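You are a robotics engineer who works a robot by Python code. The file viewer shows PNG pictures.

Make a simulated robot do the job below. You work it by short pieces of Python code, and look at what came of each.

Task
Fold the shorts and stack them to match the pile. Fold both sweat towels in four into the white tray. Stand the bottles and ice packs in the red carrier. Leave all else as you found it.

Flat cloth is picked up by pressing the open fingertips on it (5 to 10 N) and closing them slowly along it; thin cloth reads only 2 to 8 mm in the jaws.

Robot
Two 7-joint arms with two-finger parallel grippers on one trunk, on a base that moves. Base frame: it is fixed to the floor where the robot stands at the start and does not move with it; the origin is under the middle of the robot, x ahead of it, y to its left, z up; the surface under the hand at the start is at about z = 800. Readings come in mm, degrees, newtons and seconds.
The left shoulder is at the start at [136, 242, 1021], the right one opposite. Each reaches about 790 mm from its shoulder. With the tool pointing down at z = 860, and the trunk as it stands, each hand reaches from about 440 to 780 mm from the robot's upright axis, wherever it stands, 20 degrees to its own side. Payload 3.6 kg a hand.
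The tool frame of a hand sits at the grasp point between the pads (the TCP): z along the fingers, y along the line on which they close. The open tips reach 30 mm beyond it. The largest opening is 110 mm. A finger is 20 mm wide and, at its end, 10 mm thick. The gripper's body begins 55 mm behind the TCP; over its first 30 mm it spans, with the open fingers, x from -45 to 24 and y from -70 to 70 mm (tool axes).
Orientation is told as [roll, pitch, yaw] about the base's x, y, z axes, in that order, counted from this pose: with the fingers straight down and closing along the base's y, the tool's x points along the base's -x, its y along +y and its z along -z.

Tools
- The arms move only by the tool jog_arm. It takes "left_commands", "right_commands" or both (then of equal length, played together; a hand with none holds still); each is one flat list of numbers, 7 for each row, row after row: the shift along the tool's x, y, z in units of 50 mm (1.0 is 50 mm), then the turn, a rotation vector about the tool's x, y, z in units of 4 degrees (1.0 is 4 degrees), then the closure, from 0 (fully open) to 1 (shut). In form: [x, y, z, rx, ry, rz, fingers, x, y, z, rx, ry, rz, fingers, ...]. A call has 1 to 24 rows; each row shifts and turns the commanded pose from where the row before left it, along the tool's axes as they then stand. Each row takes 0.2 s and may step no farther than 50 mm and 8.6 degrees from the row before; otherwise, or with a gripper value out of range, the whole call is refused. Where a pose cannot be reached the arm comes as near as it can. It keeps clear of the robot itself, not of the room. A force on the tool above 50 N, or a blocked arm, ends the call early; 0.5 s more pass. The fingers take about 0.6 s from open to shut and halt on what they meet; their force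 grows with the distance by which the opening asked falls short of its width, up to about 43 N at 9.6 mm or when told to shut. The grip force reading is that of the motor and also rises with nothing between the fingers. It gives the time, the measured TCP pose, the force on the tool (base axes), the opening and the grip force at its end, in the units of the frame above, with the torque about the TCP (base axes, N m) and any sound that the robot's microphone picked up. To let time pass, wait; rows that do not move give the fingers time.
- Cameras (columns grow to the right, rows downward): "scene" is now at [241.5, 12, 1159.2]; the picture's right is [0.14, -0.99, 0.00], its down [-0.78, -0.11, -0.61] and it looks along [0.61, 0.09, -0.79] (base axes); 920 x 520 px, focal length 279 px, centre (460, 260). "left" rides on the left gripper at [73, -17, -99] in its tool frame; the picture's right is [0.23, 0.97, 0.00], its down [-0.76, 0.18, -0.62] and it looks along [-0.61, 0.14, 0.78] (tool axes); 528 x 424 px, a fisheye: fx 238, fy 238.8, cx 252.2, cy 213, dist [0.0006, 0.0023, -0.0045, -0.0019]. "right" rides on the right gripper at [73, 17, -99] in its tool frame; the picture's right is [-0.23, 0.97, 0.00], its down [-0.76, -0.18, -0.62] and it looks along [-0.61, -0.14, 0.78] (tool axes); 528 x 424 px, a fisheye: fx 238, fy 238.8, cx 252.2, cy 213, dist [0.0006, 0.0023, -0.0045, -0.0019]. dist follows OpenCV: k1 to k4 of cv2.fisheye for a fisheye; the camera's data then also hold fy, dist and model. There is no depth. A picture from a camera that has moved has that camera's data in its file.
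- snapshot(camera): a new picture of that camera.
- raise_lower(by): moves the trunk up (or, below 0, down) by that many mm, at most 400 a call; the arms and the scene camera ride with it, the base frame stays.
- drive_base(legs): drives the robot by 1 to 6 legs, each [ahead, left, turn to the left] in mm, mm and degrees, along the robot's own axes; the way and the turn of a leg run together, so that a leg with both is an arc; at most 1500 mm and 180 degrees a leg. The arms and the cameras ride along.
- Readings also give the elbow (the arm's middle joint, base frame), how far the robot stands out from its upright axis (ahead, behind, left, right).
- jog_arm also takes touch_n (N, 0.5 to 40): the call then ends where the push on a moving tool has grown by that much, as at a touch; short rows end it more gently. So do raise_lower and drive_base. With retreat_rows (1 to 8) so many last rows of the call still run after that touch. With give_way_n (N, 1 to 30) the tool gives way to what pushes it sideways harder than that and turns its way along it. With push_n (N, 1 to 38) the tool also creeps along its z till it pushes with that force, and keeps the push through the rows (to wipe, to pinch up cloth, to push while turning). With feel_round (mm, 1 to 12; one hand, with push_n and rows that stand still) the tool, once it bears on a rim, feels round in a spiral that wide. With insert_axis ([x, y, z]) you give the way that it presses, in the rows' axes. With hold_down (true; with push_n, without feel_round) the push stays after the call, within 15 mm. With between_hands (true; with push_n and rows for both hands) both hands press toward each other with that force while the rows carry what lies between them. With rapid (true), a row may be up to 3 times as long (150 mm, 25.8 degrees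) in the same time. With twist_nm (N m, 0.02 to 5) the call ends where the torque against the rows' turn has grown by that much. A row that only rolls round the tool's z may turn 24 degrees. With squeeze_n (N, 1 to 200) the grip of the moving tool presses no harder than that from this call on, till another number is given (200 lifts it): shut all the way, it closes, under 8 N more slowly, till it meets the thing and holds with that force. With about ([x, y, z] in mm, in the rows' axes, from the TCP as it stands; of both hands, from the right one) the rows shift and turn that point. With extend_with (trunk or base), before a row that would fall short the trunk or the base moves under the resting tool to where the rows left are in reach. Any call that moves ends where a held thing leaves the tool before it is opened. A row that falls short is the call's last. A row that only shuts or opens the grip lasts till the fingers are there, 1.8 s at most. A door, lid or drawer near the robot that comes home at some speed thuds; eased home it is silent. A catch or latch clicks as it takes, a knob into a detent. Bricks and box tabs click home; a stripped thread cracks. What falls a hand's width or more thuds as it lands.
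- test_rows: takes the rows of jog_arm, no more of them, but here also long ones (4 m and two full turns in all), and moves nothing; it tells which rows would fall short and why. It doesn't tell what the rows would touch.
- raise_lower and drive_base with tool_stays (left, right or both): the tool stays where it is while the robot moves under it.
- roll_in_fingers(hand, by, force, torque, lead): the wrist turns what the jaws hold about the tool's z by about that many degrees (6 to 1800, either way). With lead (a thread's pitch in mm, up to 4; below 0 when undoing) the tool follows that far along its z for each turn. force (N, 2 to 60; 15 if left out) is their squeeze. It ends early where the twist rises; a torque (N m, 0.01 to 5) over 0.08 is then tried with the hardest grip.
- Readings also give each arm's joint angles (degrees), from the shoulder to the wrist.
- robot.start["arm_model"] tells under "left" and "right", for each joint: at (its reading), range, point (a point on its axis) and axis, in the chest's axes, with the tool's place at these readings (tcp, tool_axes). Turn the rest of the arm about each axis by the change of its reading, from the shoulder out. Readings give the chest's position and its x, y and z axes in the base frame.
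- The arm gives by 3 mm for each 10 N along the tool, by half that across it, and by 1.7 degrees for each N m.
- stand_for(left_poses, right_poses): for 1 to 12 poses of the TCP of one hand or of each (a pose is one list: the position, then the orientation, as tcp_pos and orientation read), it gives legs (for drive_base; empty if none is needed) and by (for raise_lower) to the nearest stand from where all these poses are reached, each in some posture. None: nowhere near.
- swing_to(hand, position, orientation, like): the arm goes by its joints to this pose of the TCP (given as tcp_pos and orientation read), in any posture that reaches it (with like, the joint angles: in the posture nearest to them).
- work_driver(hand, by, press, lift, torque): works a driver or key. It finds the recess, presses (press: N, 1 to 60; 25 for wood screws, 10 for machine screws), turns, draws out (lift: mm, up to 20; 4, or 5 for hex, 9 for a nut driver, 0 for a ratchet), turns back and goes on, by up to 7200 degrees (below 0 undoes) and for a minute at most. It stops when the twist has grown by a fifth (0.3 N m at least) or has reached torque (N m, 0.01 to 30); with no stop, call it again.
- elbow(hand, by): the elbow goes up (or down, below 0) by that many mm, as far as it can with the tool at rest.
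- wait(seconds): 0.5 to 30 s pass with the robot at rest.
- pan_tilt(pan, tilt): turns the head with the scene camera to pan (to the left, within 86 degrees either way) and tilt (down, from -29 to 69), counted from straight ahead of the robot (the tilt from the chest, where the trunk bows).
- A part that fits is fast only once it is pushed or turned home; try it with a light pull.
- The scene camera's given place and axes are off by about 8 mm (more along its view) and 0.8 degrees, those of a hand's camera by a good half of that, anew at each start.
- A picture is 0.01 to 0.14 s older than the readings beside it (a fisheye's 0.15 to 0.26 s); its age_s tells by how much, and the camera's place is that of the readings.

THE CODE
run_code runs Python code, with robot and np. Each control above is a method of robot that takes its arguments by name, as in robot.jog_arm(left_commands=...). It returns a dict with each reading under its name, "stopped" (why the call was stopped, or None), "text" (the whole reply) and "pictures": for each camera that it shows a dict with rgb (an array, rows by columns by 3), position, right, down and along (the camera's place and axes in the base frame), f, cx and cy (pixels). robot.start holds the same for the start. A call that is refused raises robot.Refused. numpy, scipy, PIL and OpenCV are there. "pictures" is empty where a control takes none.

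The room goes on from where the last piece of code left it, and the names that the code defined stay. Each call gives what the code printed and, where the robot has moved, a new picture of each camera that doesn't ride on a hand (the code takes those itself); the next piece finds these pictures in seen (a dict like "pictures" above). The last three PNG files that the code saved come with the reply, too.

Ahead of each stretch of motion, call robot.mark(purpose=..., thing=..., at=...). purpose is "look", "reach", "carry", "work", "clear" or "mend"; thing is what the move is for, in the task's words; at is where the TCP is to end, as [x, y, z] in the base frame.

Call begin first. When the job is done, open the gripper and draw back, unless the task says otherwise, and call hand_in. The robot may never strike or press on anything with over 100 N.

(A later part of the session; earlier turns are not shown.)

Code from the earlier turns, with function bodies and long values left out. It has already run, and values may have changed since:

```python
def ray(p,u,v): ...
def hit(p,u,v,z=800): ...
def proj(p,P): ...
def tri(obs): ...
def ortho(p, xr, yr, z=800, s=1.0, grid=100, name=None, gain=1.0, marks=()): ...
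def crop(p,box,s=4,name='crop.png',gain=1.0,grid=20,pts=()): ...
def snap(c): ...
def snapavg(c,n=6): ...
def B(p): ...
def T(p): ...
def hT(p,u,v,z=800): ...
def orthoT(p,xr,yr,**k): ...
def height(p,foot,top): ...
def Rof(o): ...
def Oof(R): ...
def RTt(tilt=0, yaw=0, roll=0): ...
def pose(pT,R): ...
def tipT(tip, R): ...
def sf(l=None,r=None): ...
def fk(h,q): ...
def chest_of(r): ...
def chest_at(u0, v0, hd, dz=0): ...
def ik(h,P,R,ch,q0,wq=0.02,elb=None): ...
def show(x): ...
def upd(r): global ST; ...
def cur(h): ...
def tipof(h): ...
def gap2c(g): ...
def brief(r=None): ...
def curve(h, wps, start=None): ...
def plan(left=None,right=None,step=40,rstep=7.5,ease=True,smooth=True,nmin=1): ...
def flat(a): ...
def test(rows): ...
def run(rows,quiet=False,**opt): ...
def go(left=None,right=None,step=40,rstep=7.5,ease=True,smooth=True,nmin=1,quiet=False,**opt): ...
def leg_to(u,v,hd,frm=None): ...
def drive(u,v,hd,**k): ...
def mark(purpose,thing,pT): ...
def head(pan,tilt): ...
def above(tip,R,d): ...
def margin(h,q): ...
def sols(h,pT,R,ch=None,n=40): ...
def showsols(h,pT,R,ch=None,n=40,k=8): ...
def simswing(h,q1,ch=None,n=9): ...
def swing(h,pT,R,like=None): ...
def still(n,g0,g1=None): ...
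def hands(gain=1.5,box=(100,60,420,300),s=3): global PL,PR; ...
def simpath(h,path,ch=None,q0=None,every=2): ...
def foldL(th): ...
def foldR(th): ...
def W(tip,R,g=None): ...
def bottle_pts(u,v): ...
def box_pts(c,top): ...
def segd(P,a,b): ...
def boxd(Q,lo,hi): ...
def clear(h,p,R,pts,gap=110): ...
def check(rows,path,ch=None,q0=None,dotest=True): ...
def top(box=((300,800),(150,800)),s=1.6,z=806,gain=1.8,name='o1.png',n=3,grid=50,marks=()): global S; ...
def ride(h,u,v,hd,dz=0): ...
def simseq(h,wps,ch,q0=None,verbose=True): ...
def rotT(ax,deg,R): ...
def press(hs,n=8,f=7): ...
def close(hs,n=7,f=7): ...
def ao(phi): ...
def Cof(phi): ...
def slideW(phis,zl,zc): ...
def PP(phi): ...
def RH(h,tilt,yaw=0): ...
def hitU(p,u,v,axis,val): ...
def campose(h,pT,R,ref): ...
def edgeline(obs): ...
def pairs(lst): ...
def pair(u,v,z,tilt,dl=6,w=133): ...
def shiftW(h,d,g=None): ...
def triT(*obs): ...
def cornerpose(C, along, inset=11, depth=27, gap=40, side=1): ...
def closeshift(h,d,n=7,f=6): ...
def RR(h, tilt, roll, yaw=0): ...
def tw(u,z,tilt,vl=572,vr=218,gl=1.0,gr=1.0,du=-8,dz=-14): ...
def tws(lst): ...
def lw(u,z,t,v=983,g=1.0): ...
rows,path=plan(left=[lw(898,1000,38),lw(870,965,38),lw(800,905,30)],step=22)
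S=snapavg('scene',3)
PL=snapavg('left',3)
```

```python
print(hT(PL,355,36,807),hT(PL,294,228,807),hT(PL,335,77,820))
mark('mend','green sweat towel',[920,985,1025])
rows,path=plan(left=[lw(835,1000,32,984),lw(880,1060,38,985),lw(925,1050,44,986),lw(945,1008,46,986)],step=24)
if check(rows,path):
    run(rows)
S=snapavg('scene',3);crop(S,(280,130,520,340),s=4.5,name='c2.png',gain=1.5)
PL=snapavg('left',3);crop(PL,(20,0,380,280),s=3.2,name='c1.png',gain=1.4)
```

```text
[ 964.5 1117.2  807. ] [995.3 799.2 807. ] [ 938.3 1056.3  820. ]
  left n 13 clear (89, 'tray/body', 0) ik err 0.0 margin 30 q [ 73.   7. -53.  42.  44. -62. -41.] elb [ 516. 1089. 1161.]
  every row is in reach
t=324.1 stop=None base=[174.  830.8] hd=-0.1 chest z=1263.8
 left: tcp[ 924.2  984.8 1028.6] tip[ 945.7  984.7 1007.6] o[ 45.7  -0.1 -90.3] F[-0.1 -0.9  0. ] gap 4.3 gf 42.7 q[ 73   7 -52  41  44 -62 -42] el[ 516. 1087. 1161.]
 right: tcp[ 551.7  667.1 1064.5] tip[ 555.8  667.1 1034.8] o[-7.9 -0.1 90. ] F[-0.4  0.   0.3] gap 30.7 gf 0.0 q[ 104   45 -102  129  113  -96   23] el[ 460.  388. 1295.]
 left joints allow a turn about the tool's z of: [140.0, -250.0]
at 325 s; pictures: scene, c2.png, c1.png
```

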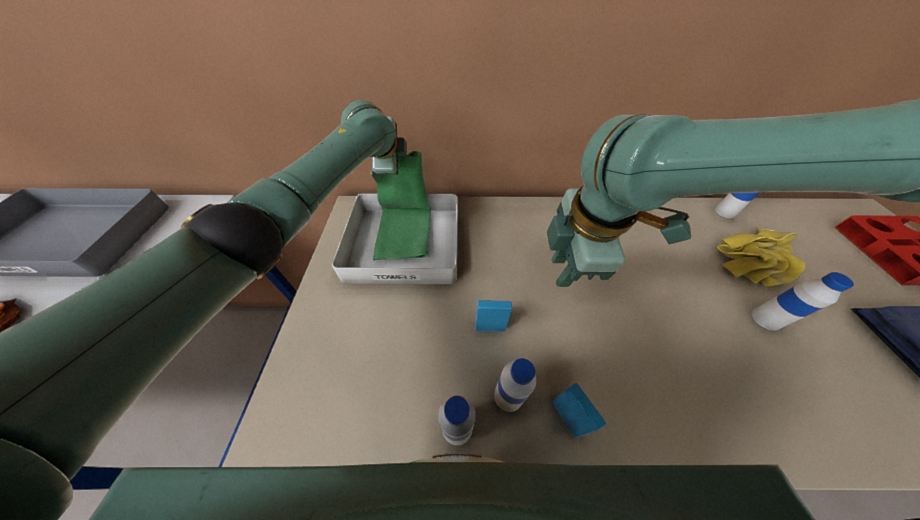

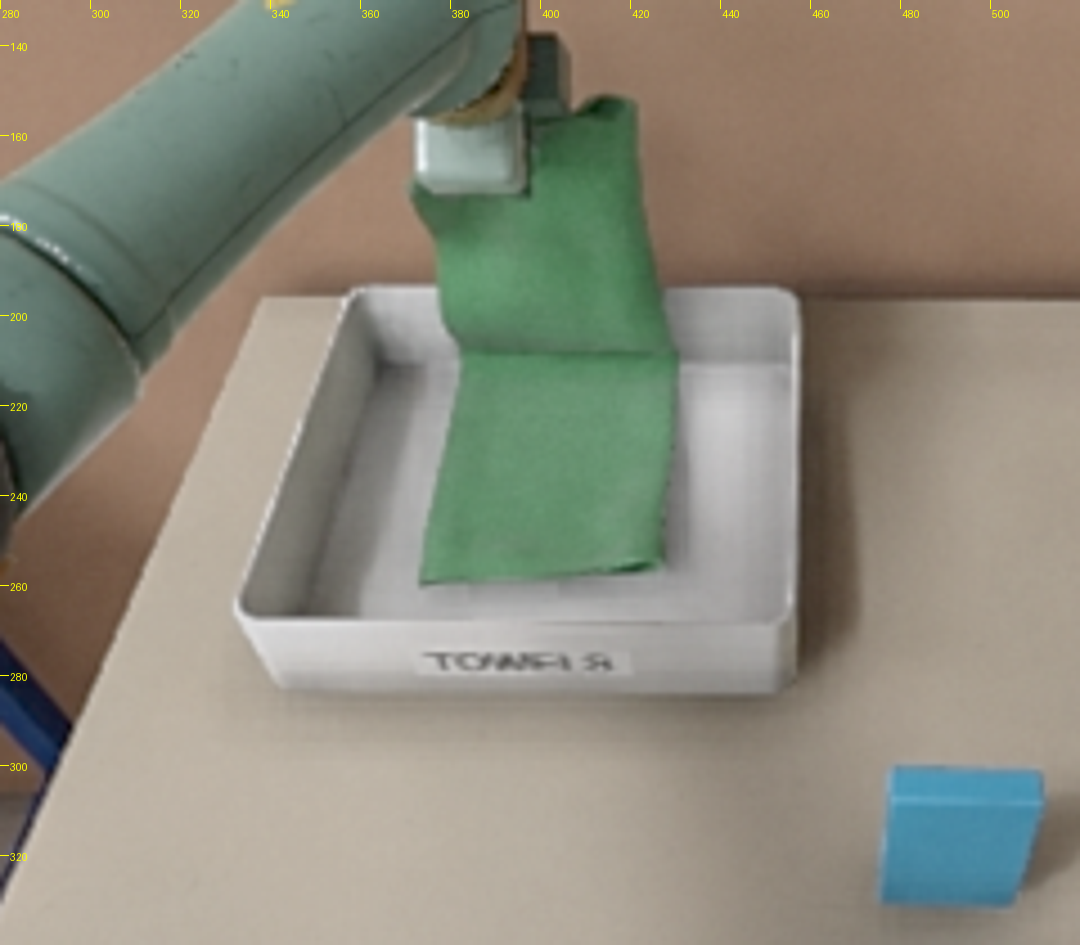

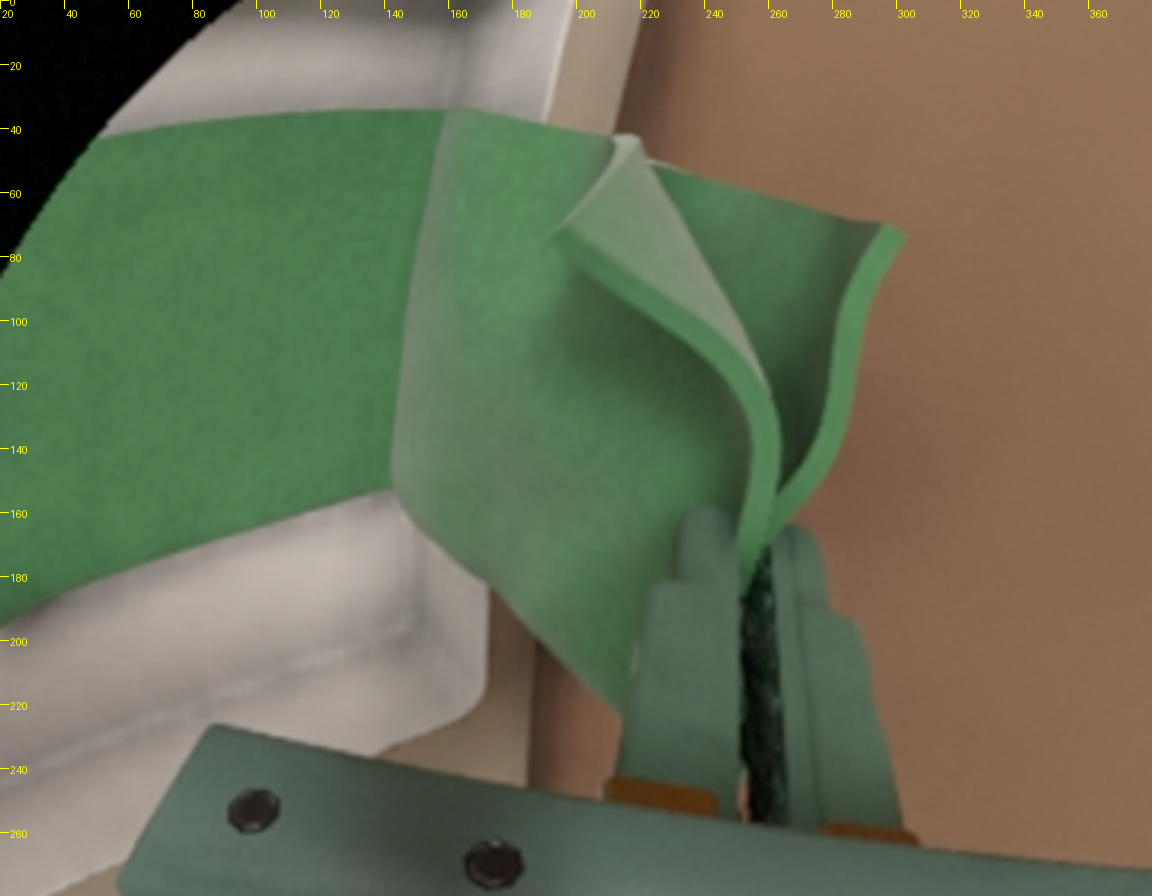

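```python
mark('work','green sweat towel',[772,984,875])
rows,path=plan(left=[lw(900,985,42,985),lw(845,945,38,985),lw(803,890,32,984),lw(786,856,26,984)],step=22)
if check(rows,path):
    run(rows)
S=snapavg('scene',3);crop(S,(300,150,500,320),s=5,name='c2.png',gain=1.5)
PL=snapavg('left',3);crop(PL,(100,0,440,280),s=3.4,name='c1.png',gain=1.4)
```

```text
left n 11 clear (39, 'tray/body', 10) ik err 0.0 margin 32 q [ 51.  18. -52.  72.  53. -86. -25.] elb [ 450. 1146. 1062.]
  every row is in reach
t=327.6 stop=None base=[174.  830.8] hd=-0.1 chest z=1264.3
 left: tcp[773.  983.7 882.3] tip[786.3 983.8 855.4] o[ 26.4   0.  -89.7] F[ 0.2 -1.  -0.1] gap 4.3 gf 43.2 q[ 51  18 -53  72  52 -85 -24] el[ 450. 1147. 1063.]
 right: tcp[ 551.5  666.9 1064.5] tip[ 555.7  667.  1034.8] o[-7.9 -0.1 89.9] F[-0.5  0.1  0.3] gap 30.7 gf 0.0 q[ 104   45 -102  129  113  -96   23] el[ 460.  388. 1296.]
 left joints allow a turn about the tool's z of: [160.0, -220.0]
at 328 s; pictures: scene, c2.png, c1.png
```

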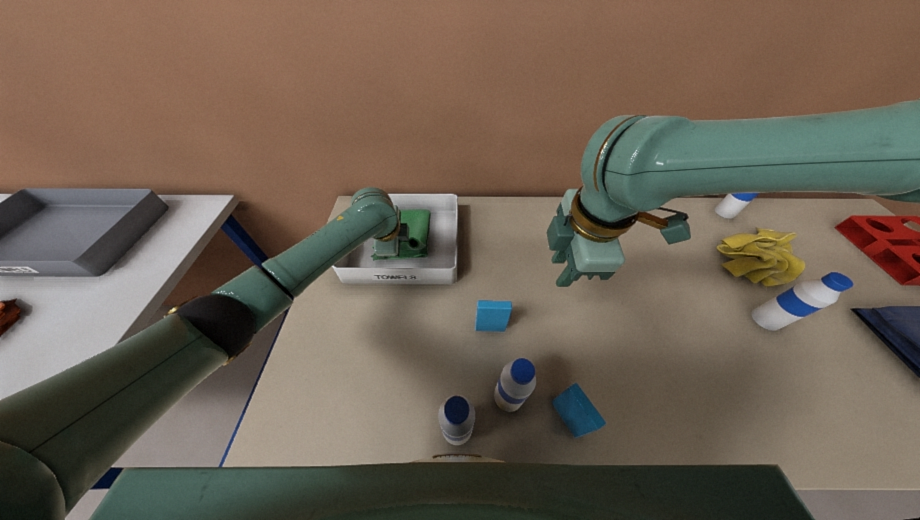

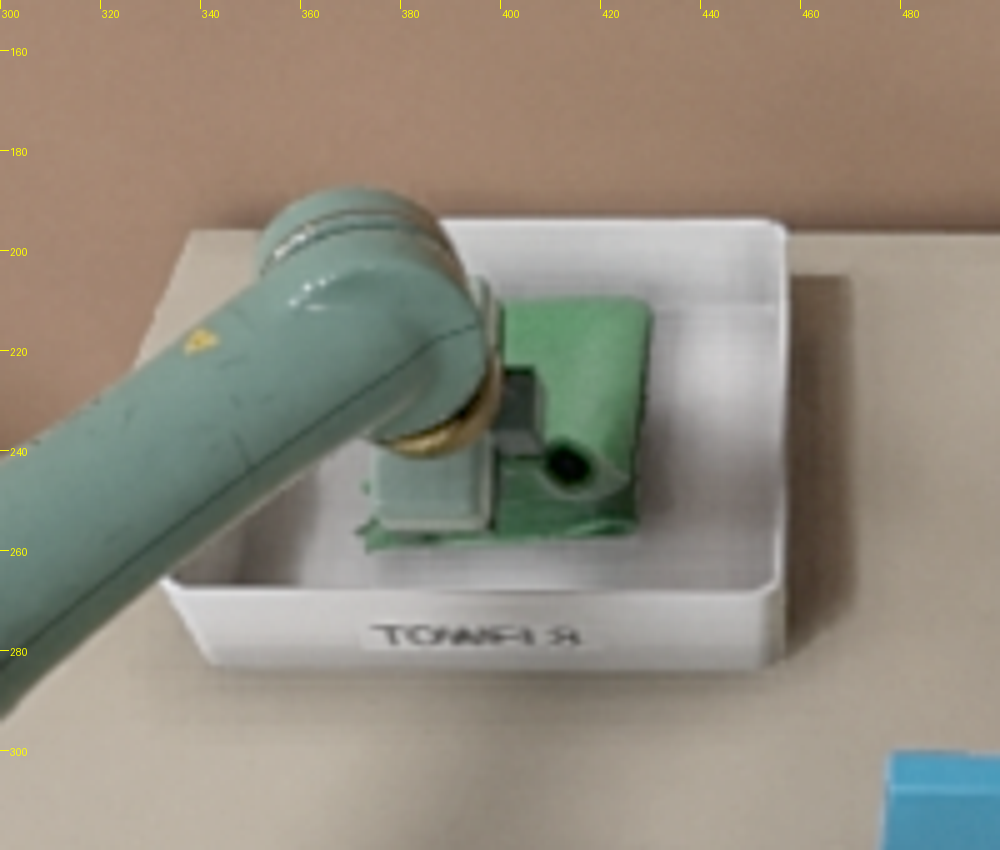

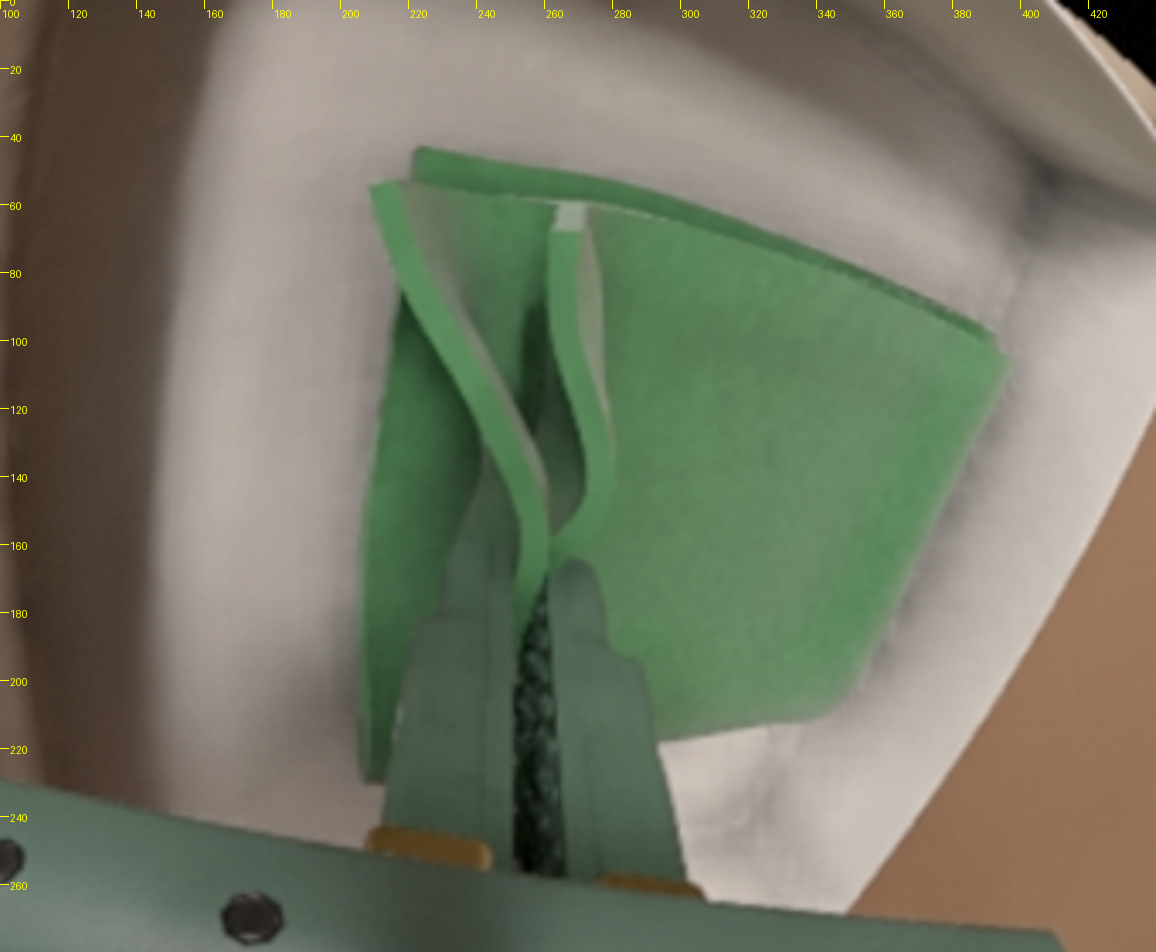

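```python
mark('work','green sweat towel',[768,983,855])
go(left=[lw(778,828,20,983)],step=12,quiet=True)
mark('clear','green sweat towel',[700,975,1010])
go(left=[lw(777,830,20,983,gap2c(22))],nmin=3)
rows,path=plan(left=[lw(752,834,16,983,gap2c(24)),lw(738,880,10,983,gap2c(26)),lw(700,985,8,975,gap2c(36))],step=26)
if check(rows,path):
    run(rows)
S=snapavg('scene',3);crop(S,(300,150,500,320),s=5,name='c2.png',gain=1.5)
PL=snapavg('left',3);crop(PL,(200,30,480,260),s=4,name='c1.png',gain=1.4)
```

```text
t=330.4 stop=None base=[174.  830.8] hd=-0.1 chest z=1264.3
 left: tcp[767.1 982.9 856.6] tip[777.2 982.8 828.4] o[ 19.7  -0.1 -90. ] F[ 0.1 -0.7 -0.1] gap 22.3 gf 0.1 q[ 52  15 -53  64  57 -86 -28] el[ 456. 1131. 1065.]
 right: tcp[ 551.6  667.  1064.5] tip[ 555.8  667.  1034.8] o[-7.9 -0.1 89.9] F[-0.4 -0.1  0.5] gap 30.7 gf 0.1 q[ 104   45 -102  129  113  -96   23] el[ 460.  388. 1296.]
 left joints allow a turn about the tool's z of: [150.0, -230.0]
  left n 9 clear (20, 'tray/fing', 1) ik err 0.0 margin 32 q [  63.   24.  -53.   91.  101. -132.    8.] elb [ 479. 1176. 1120.]
  every row is in reach
t=332.6 stop=None base=[174.  830.8] hd=-0.1 chest z=1264.3
 left: tcp[ 695.   974.6 1014.5] tip[699.3 974.8 984.8] o[  8.3   0.4 -90. ] F[ 0.3 -0.8  0. ] gap 35.0 gf 0.0 q[  61   23  -52   91  101 -135    9] el[ 477. 1172. 1114.]
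 right: tcp[ 551.6  667.  1064.4] tip[ 555.8  667.  1034.7] o[-7.9 -0.1 89.9] F[-0.7  0.1  0.4] gap 30.7 gf 0.1 q[ 104   45 -102  129  113  -96   23] el[ 460.  388. 1296.]
 left joints allow a turn about the tool's z of: [180.0, -170.0]
at 333 s; pictures: scene, c2.png, c1.png
```

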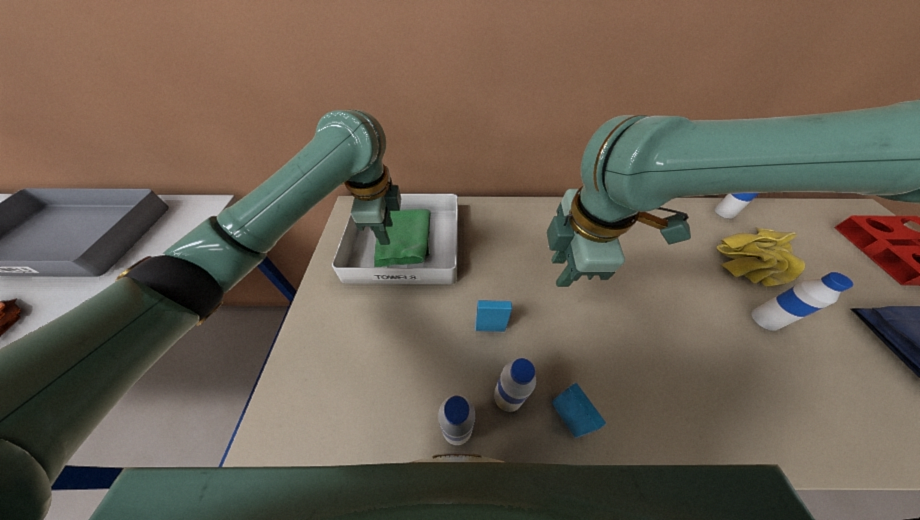

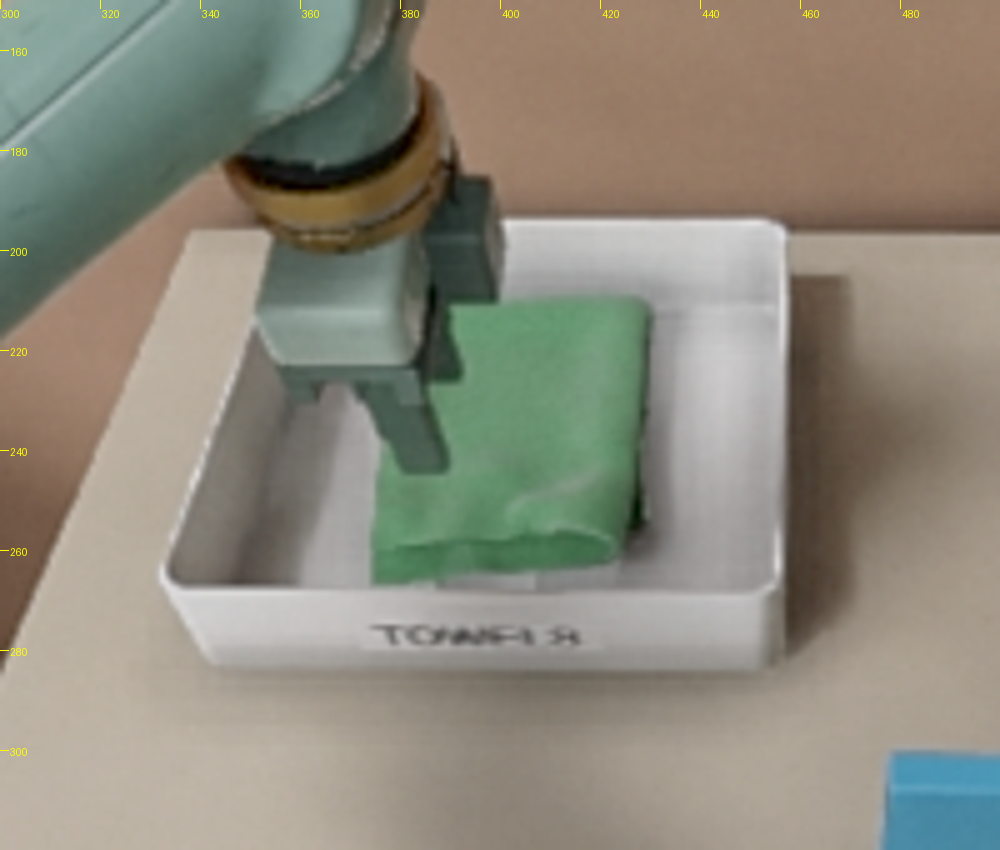

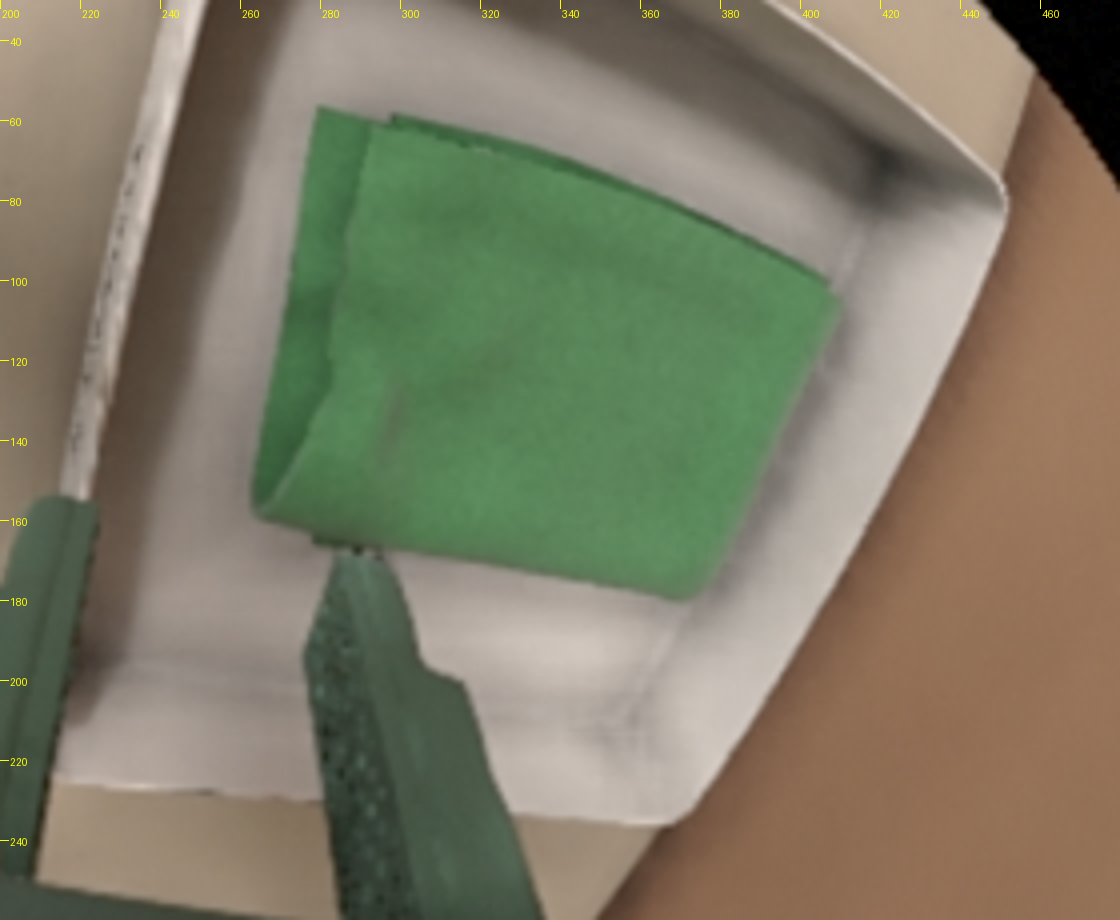

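```python
print([hT(PL,*p,815) for p in [(279,56),(263,158),(409,103),(372,180),(298,58),(292,61)]])
p,_=ride('left',172,20,0)
mark('reach','yellow sweat towel',p)
drive(172,20,0)
S=snapavg('scene',6);PL=snapavg('left',4);PR=snapavg('right',4)
crop(S,(400,190,540,300),s=8,name='c2.png',gain=1.5)
crop(PL,(220,130,420,280),s=5.5,name='c1.png',gain=1.4)
crop(PR,(40,120,240,290),s=5,name='c3.png',gain=1.6)
```

```text
[array([ 738.7, 1052.8,  815. ]), array([754.2, 912.4, 815. ]), array([ 960.4, 1060.6,  815. ]), array([957.9, 910.2, 815. ]), array([ 762.2, 1057. ,  815. ]), array([ 755.9, 1051.1,  815. ])]
t=337.6 stop=None base=[168.3  10.9] hd=0.3 chest z=1264.3
 left: tcp[ 697.7  160.6 1014.4] tip[702.  160.8 984.7] o[  8.2   0.4 -89.7] F[ 0.3 -0.8 -0.1] gap 35.0 gf 0.0 q[  61   23  -51   91  101 -135    9] el[ 478.  357. 1114.]
 right: tcp[ 555.7 -148.  1064.5] tip[ 559.8 -147.9 1034.8] o[-7.9 -0.1 90.3] F[ 0.  -0.1  0.4] gap 30.7 gf 0.2 q[ 104   45 -102  129  113  -96   23] el[ 466. -427. 1296.]
at 338 s; pictures: scene, c2.png, c1.png, c3.png
```

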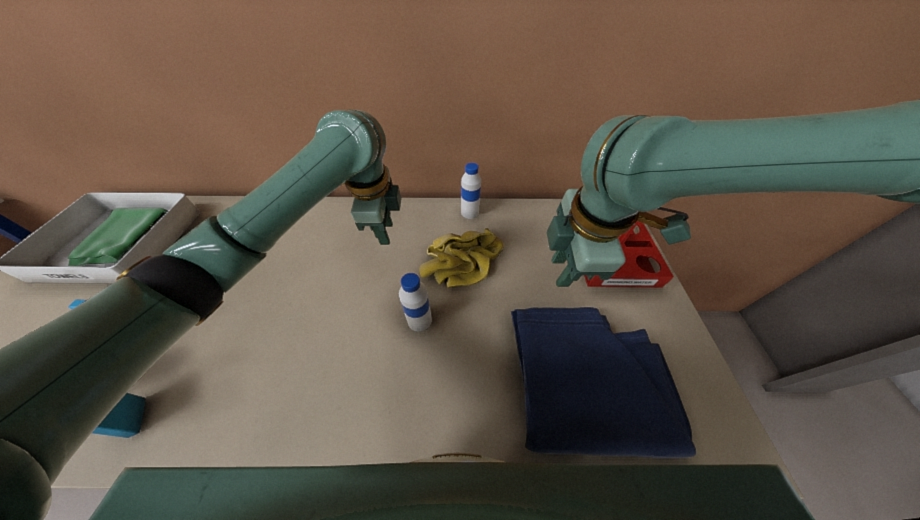

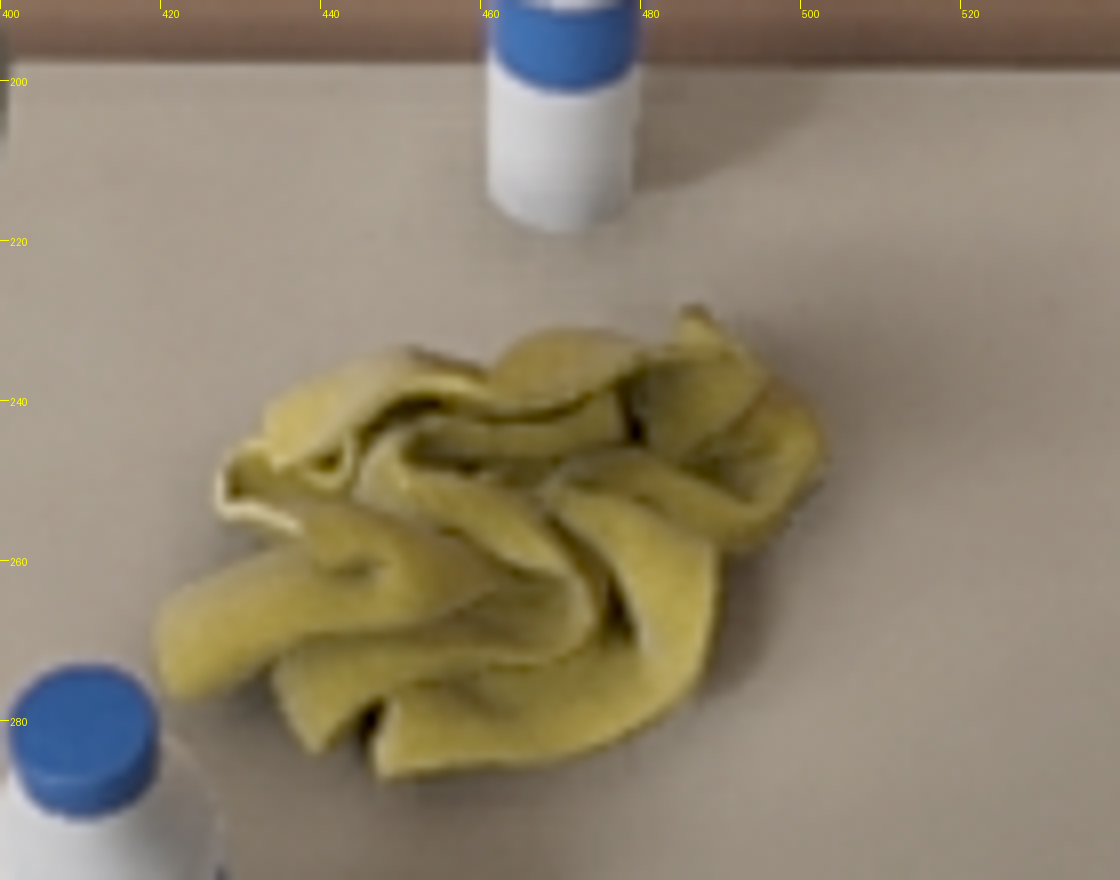

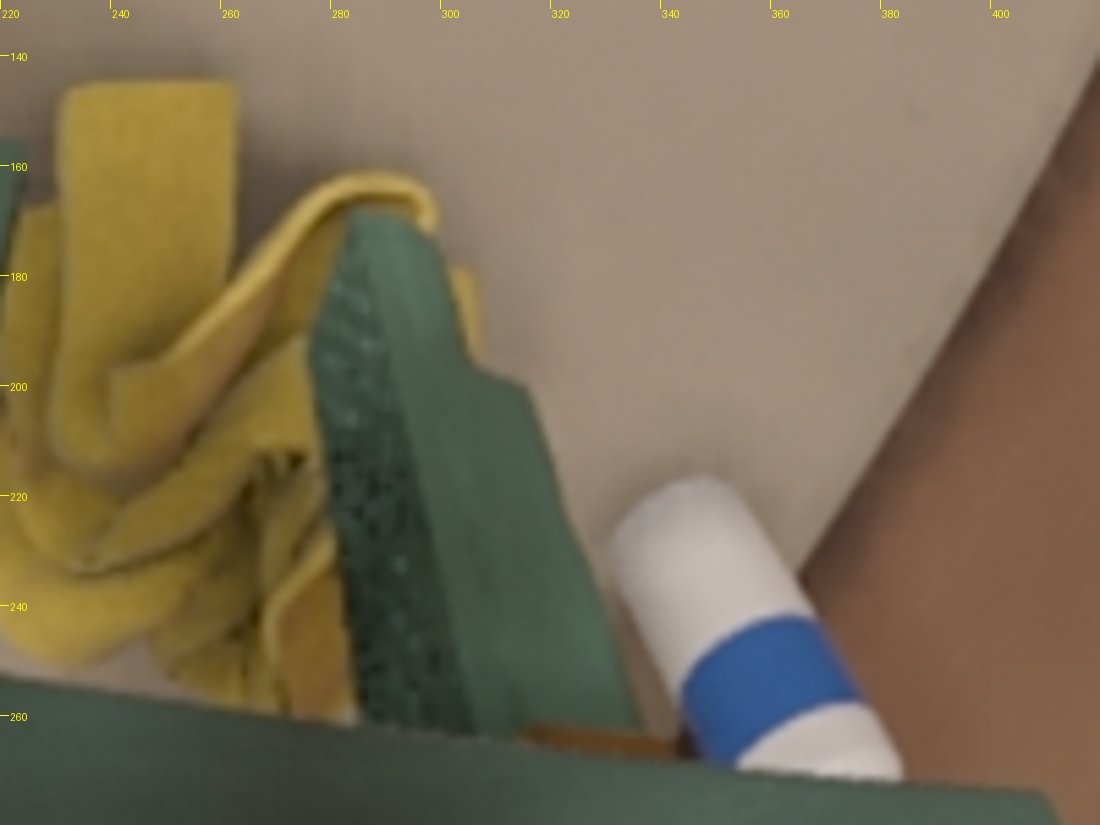

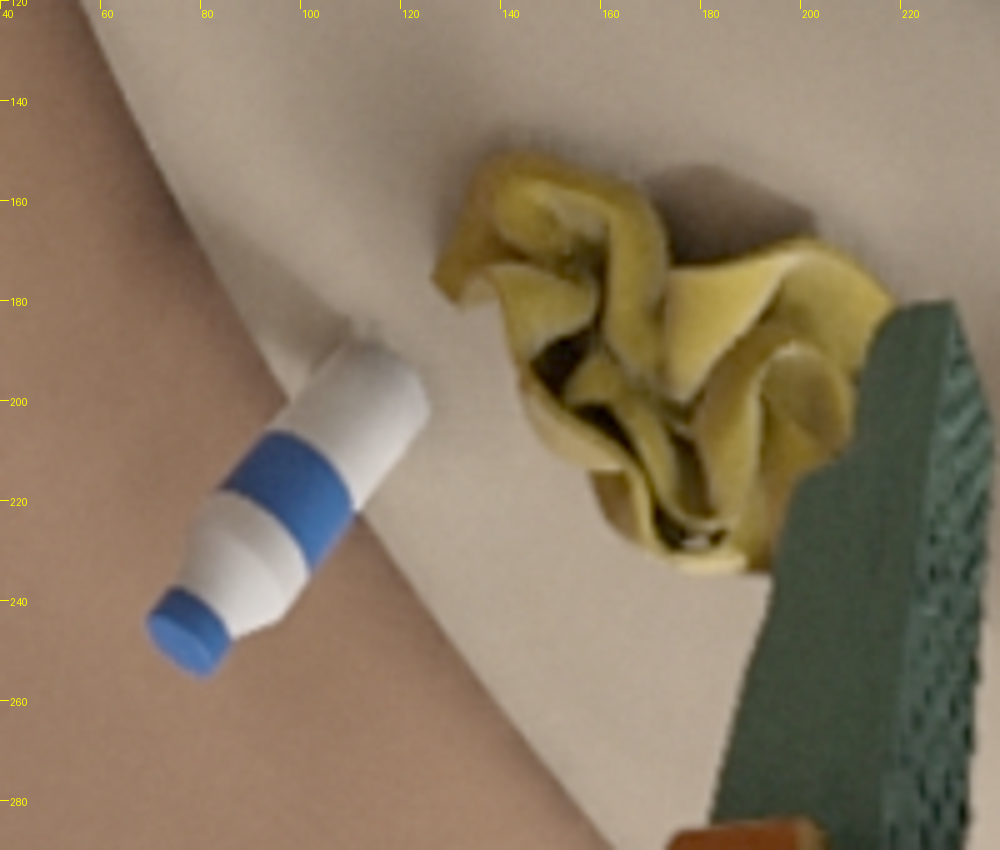

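```python
S10,PL10,PR10=S,PL,PR
print(hT(PL,240,197,850),hT(PL,240,197,835))
L=[W([790,85,925],RH('left',8,0),gap2c(44))]
R_=[W([830,-110,945],RH('right',16,0),gap2c(44))]
rows,path=plan(left=L,right=R_,step=38)
if check(rows,path):
    mark('reach','yellow sweat towel',[786,85,955])
    run(rows)
PL=snapavg('left',4);PR=snapavg('right',4)
crop(PL,(120,60,380,270),s=4.5,name='c1.png',gain=1.4)
crop(PR,(140,60,400,290),s=4.5,name='c3.png',gain=1.6)
```

```text
[729.7  52.7 850. ] [733.4  42.2 835. ]
  left n 9 clear (68, 'b1/fing', 0) ik err 0.0 margin 23 q [  69.   -0.  -53.   45.   75. -106.  -22.] elb [ 510.  231. 1141.]
  right n 9 clear (111, 'b2/fing', 8) ik err 0.0 margin 19 q [ 86.  13. -95.  51.  99. -80. -25.] elb [ 533. -268. 1211.]
  every row is in reach
t=339.9 stop=None base=[168.2  11.1] hd=0.3 chest z=1264.0
 left: tcp[785.4  86.3 955.1] tip[789.6  86.2 925.4] o[  8.1   0.  -90.2] F[-0.  -0.6 -0.3] gap 44.0 gf 0.1 q[  68    0  -52   47   74 -107  -21] el[ 509.  234. 1138.]
 right: tcp[ 821.4 -108.1  973.8] tip[ 829.7 -108.1  944.9] o[-15.9   0.   90.1] F[-0.6  0.   0.8] gap 43.4 gf 0.0 q[ 85  13 -92  52  97 -81 -24] el[ 532. -267. 1208.]
 left joints allow a turn about the tool's z of: [150.0, -200.0] | right joints allow a turn about the tool's z of: [200.0, -140.0]
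at 340 s; pictures: scene, c1.png, c3.png
```

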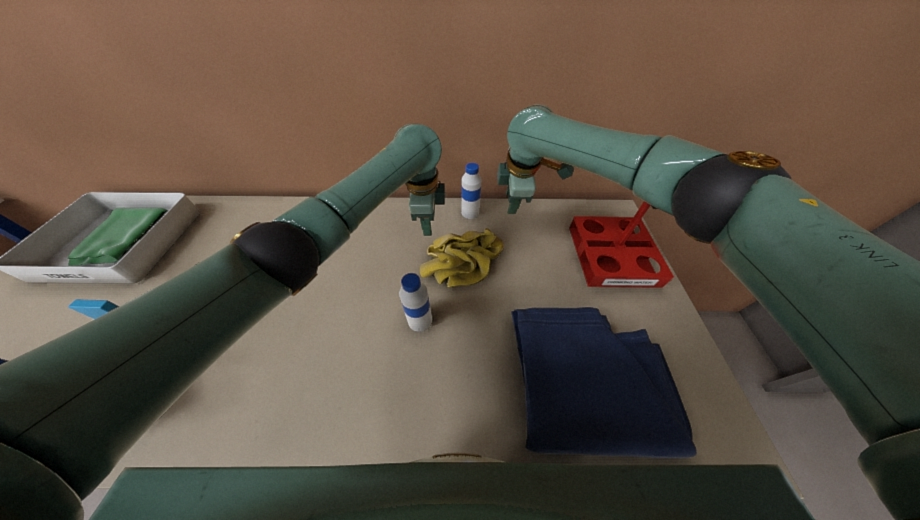

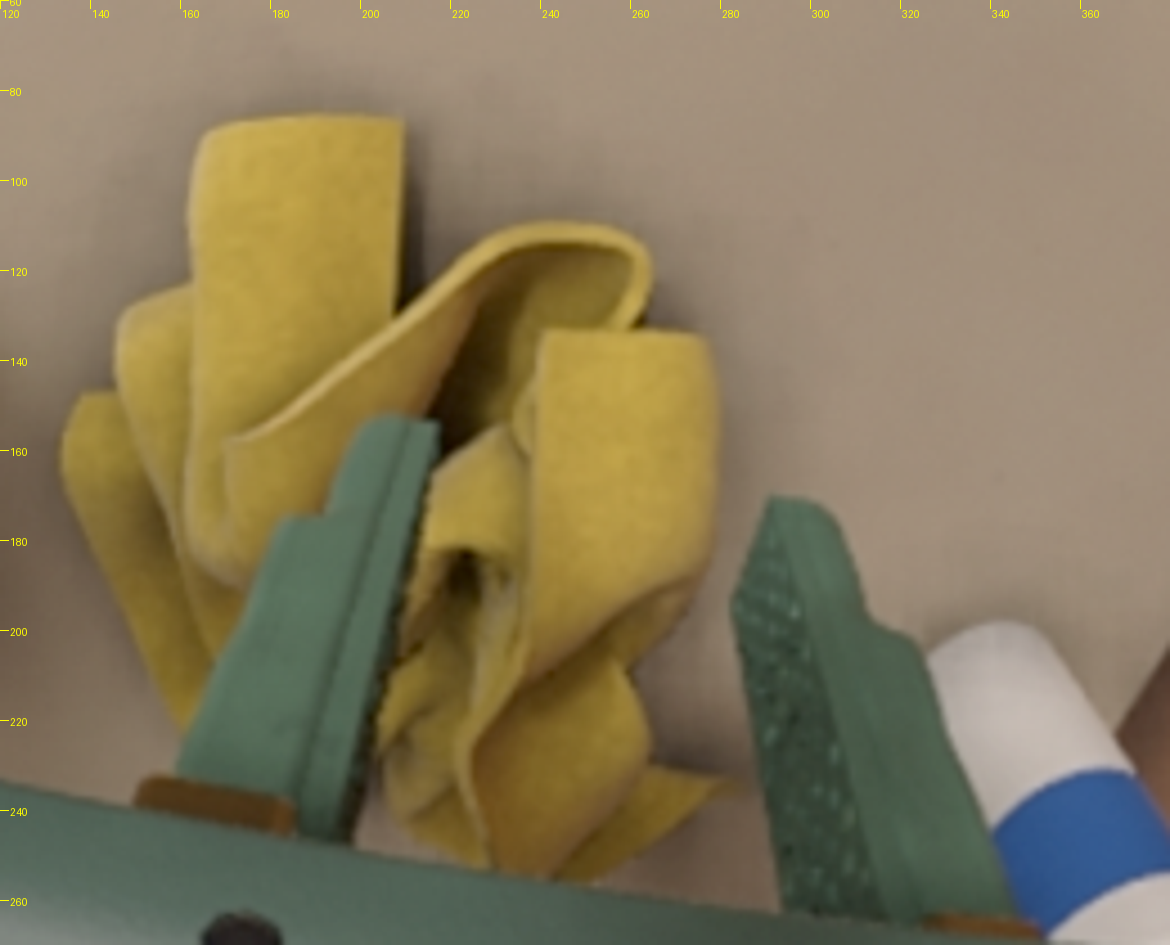

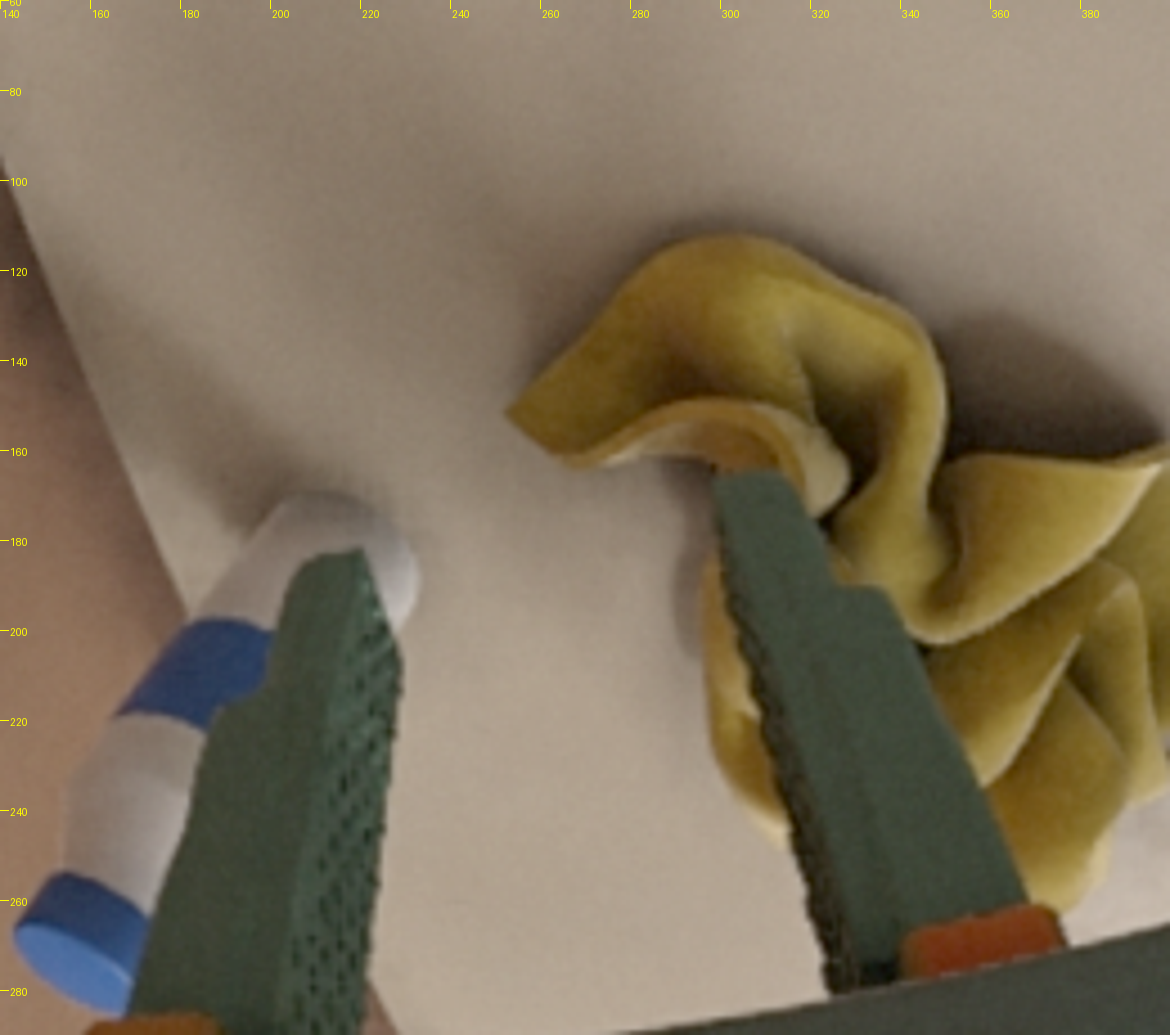

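```python
PL11,PR11=PL,PR
print('left corner');YL=triT((PL10,240,197),(PL,170,157))
triT((PL10,250,195),(PL,182,152));triT((PL10,284,162),(PL,238,110));triT((PL10,241,211),(PL,172,175))
print('right corner');YR=triT((PR10,126.5,175),(PR,252,151.5));triT((PR10,131,180.5),(PR,266,163.5));triT((PL,283,233),(PR,252,151.5));triT((PL,264,230),(PR,266,163.5))
triT((S10,486.5,228.5),(PR,252,151.5));triT((S10,486.5,228.5),(PR,266,163.5))
for z in (800,815,830,845): print(z,hT(PR,252,151.5,z),hT(PR,266,163.5,z),hT(PR,270,134,z),hT(PR,285,152,z))
crop(PL,(150,110,240,200),s=11,name='c1.png',gain=1.2,grid=10)
crop(PR,(235,100,335,190),s=10,name='c3.png',gain=1.6,grid=10)
crop(PL,(210,190,310,270),s=10,name='c2.png',gain=1.6,grid=10)
```

```text
left corner
[728.2  58.8 857.4] [array([ 0.3, -0.6]), array([-0.5,  0.9])]
[739.1  67.5 862.8] [array([ 0.4, -0.6]), array([-0.6,  1. ])]
[785.8 101.4 822.1] [array([-0.,  0.]), array([ 0., -0.])]
[731.7  45.3 867.9] [array([ 0.7, -1.4]), array([-1. ,  2.1])]
right corner
[878.1 -67.8 813.5] [array([0.2, 1. ]), array([-0.1, -1.7])]
[857.9 -59.9 830.3] [array([0.2, 1.6]), array([ 0. , -2.7])]
[882.9 -63.9 812.2] [array([-2.4, -0.7]), array([-2.8,  1.1])]
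[856.8 -53.2 822.3] [array([3. , 0.8]), array([ 3.4, -1. ])]
[881.4 -62.5 813.8] [array([0.8, 1. ]), array([-1.7,  2.5])]
[857.8 -58.7 839. ] [array([0.6, 0.8]), array([-1.4,  2. ])]
800 [883.9 -59.3 800. ] [868.9 -40.3 800. ] [855.5 -80.7 800. ] [841.2 -55.  800. ]
815 [877.9 -66.2 815. ] [863.8 -48.3 815. ] [851.1 -86.4 815. ] [837.7 -62.1 815. ]
830 [872.  -73.1 830. ] [858.7 -56.3 830. ] [846.8 -92.1 830. ] [834.1 -69.2 830. ]
845 [866. -80. 845.] [853.6 -64.2 845. ] [842.5 -97.8 845. ] [830.6 -76.4 845. ]
at 340 s; pictures: c1.png, c3.png, c2.png
```

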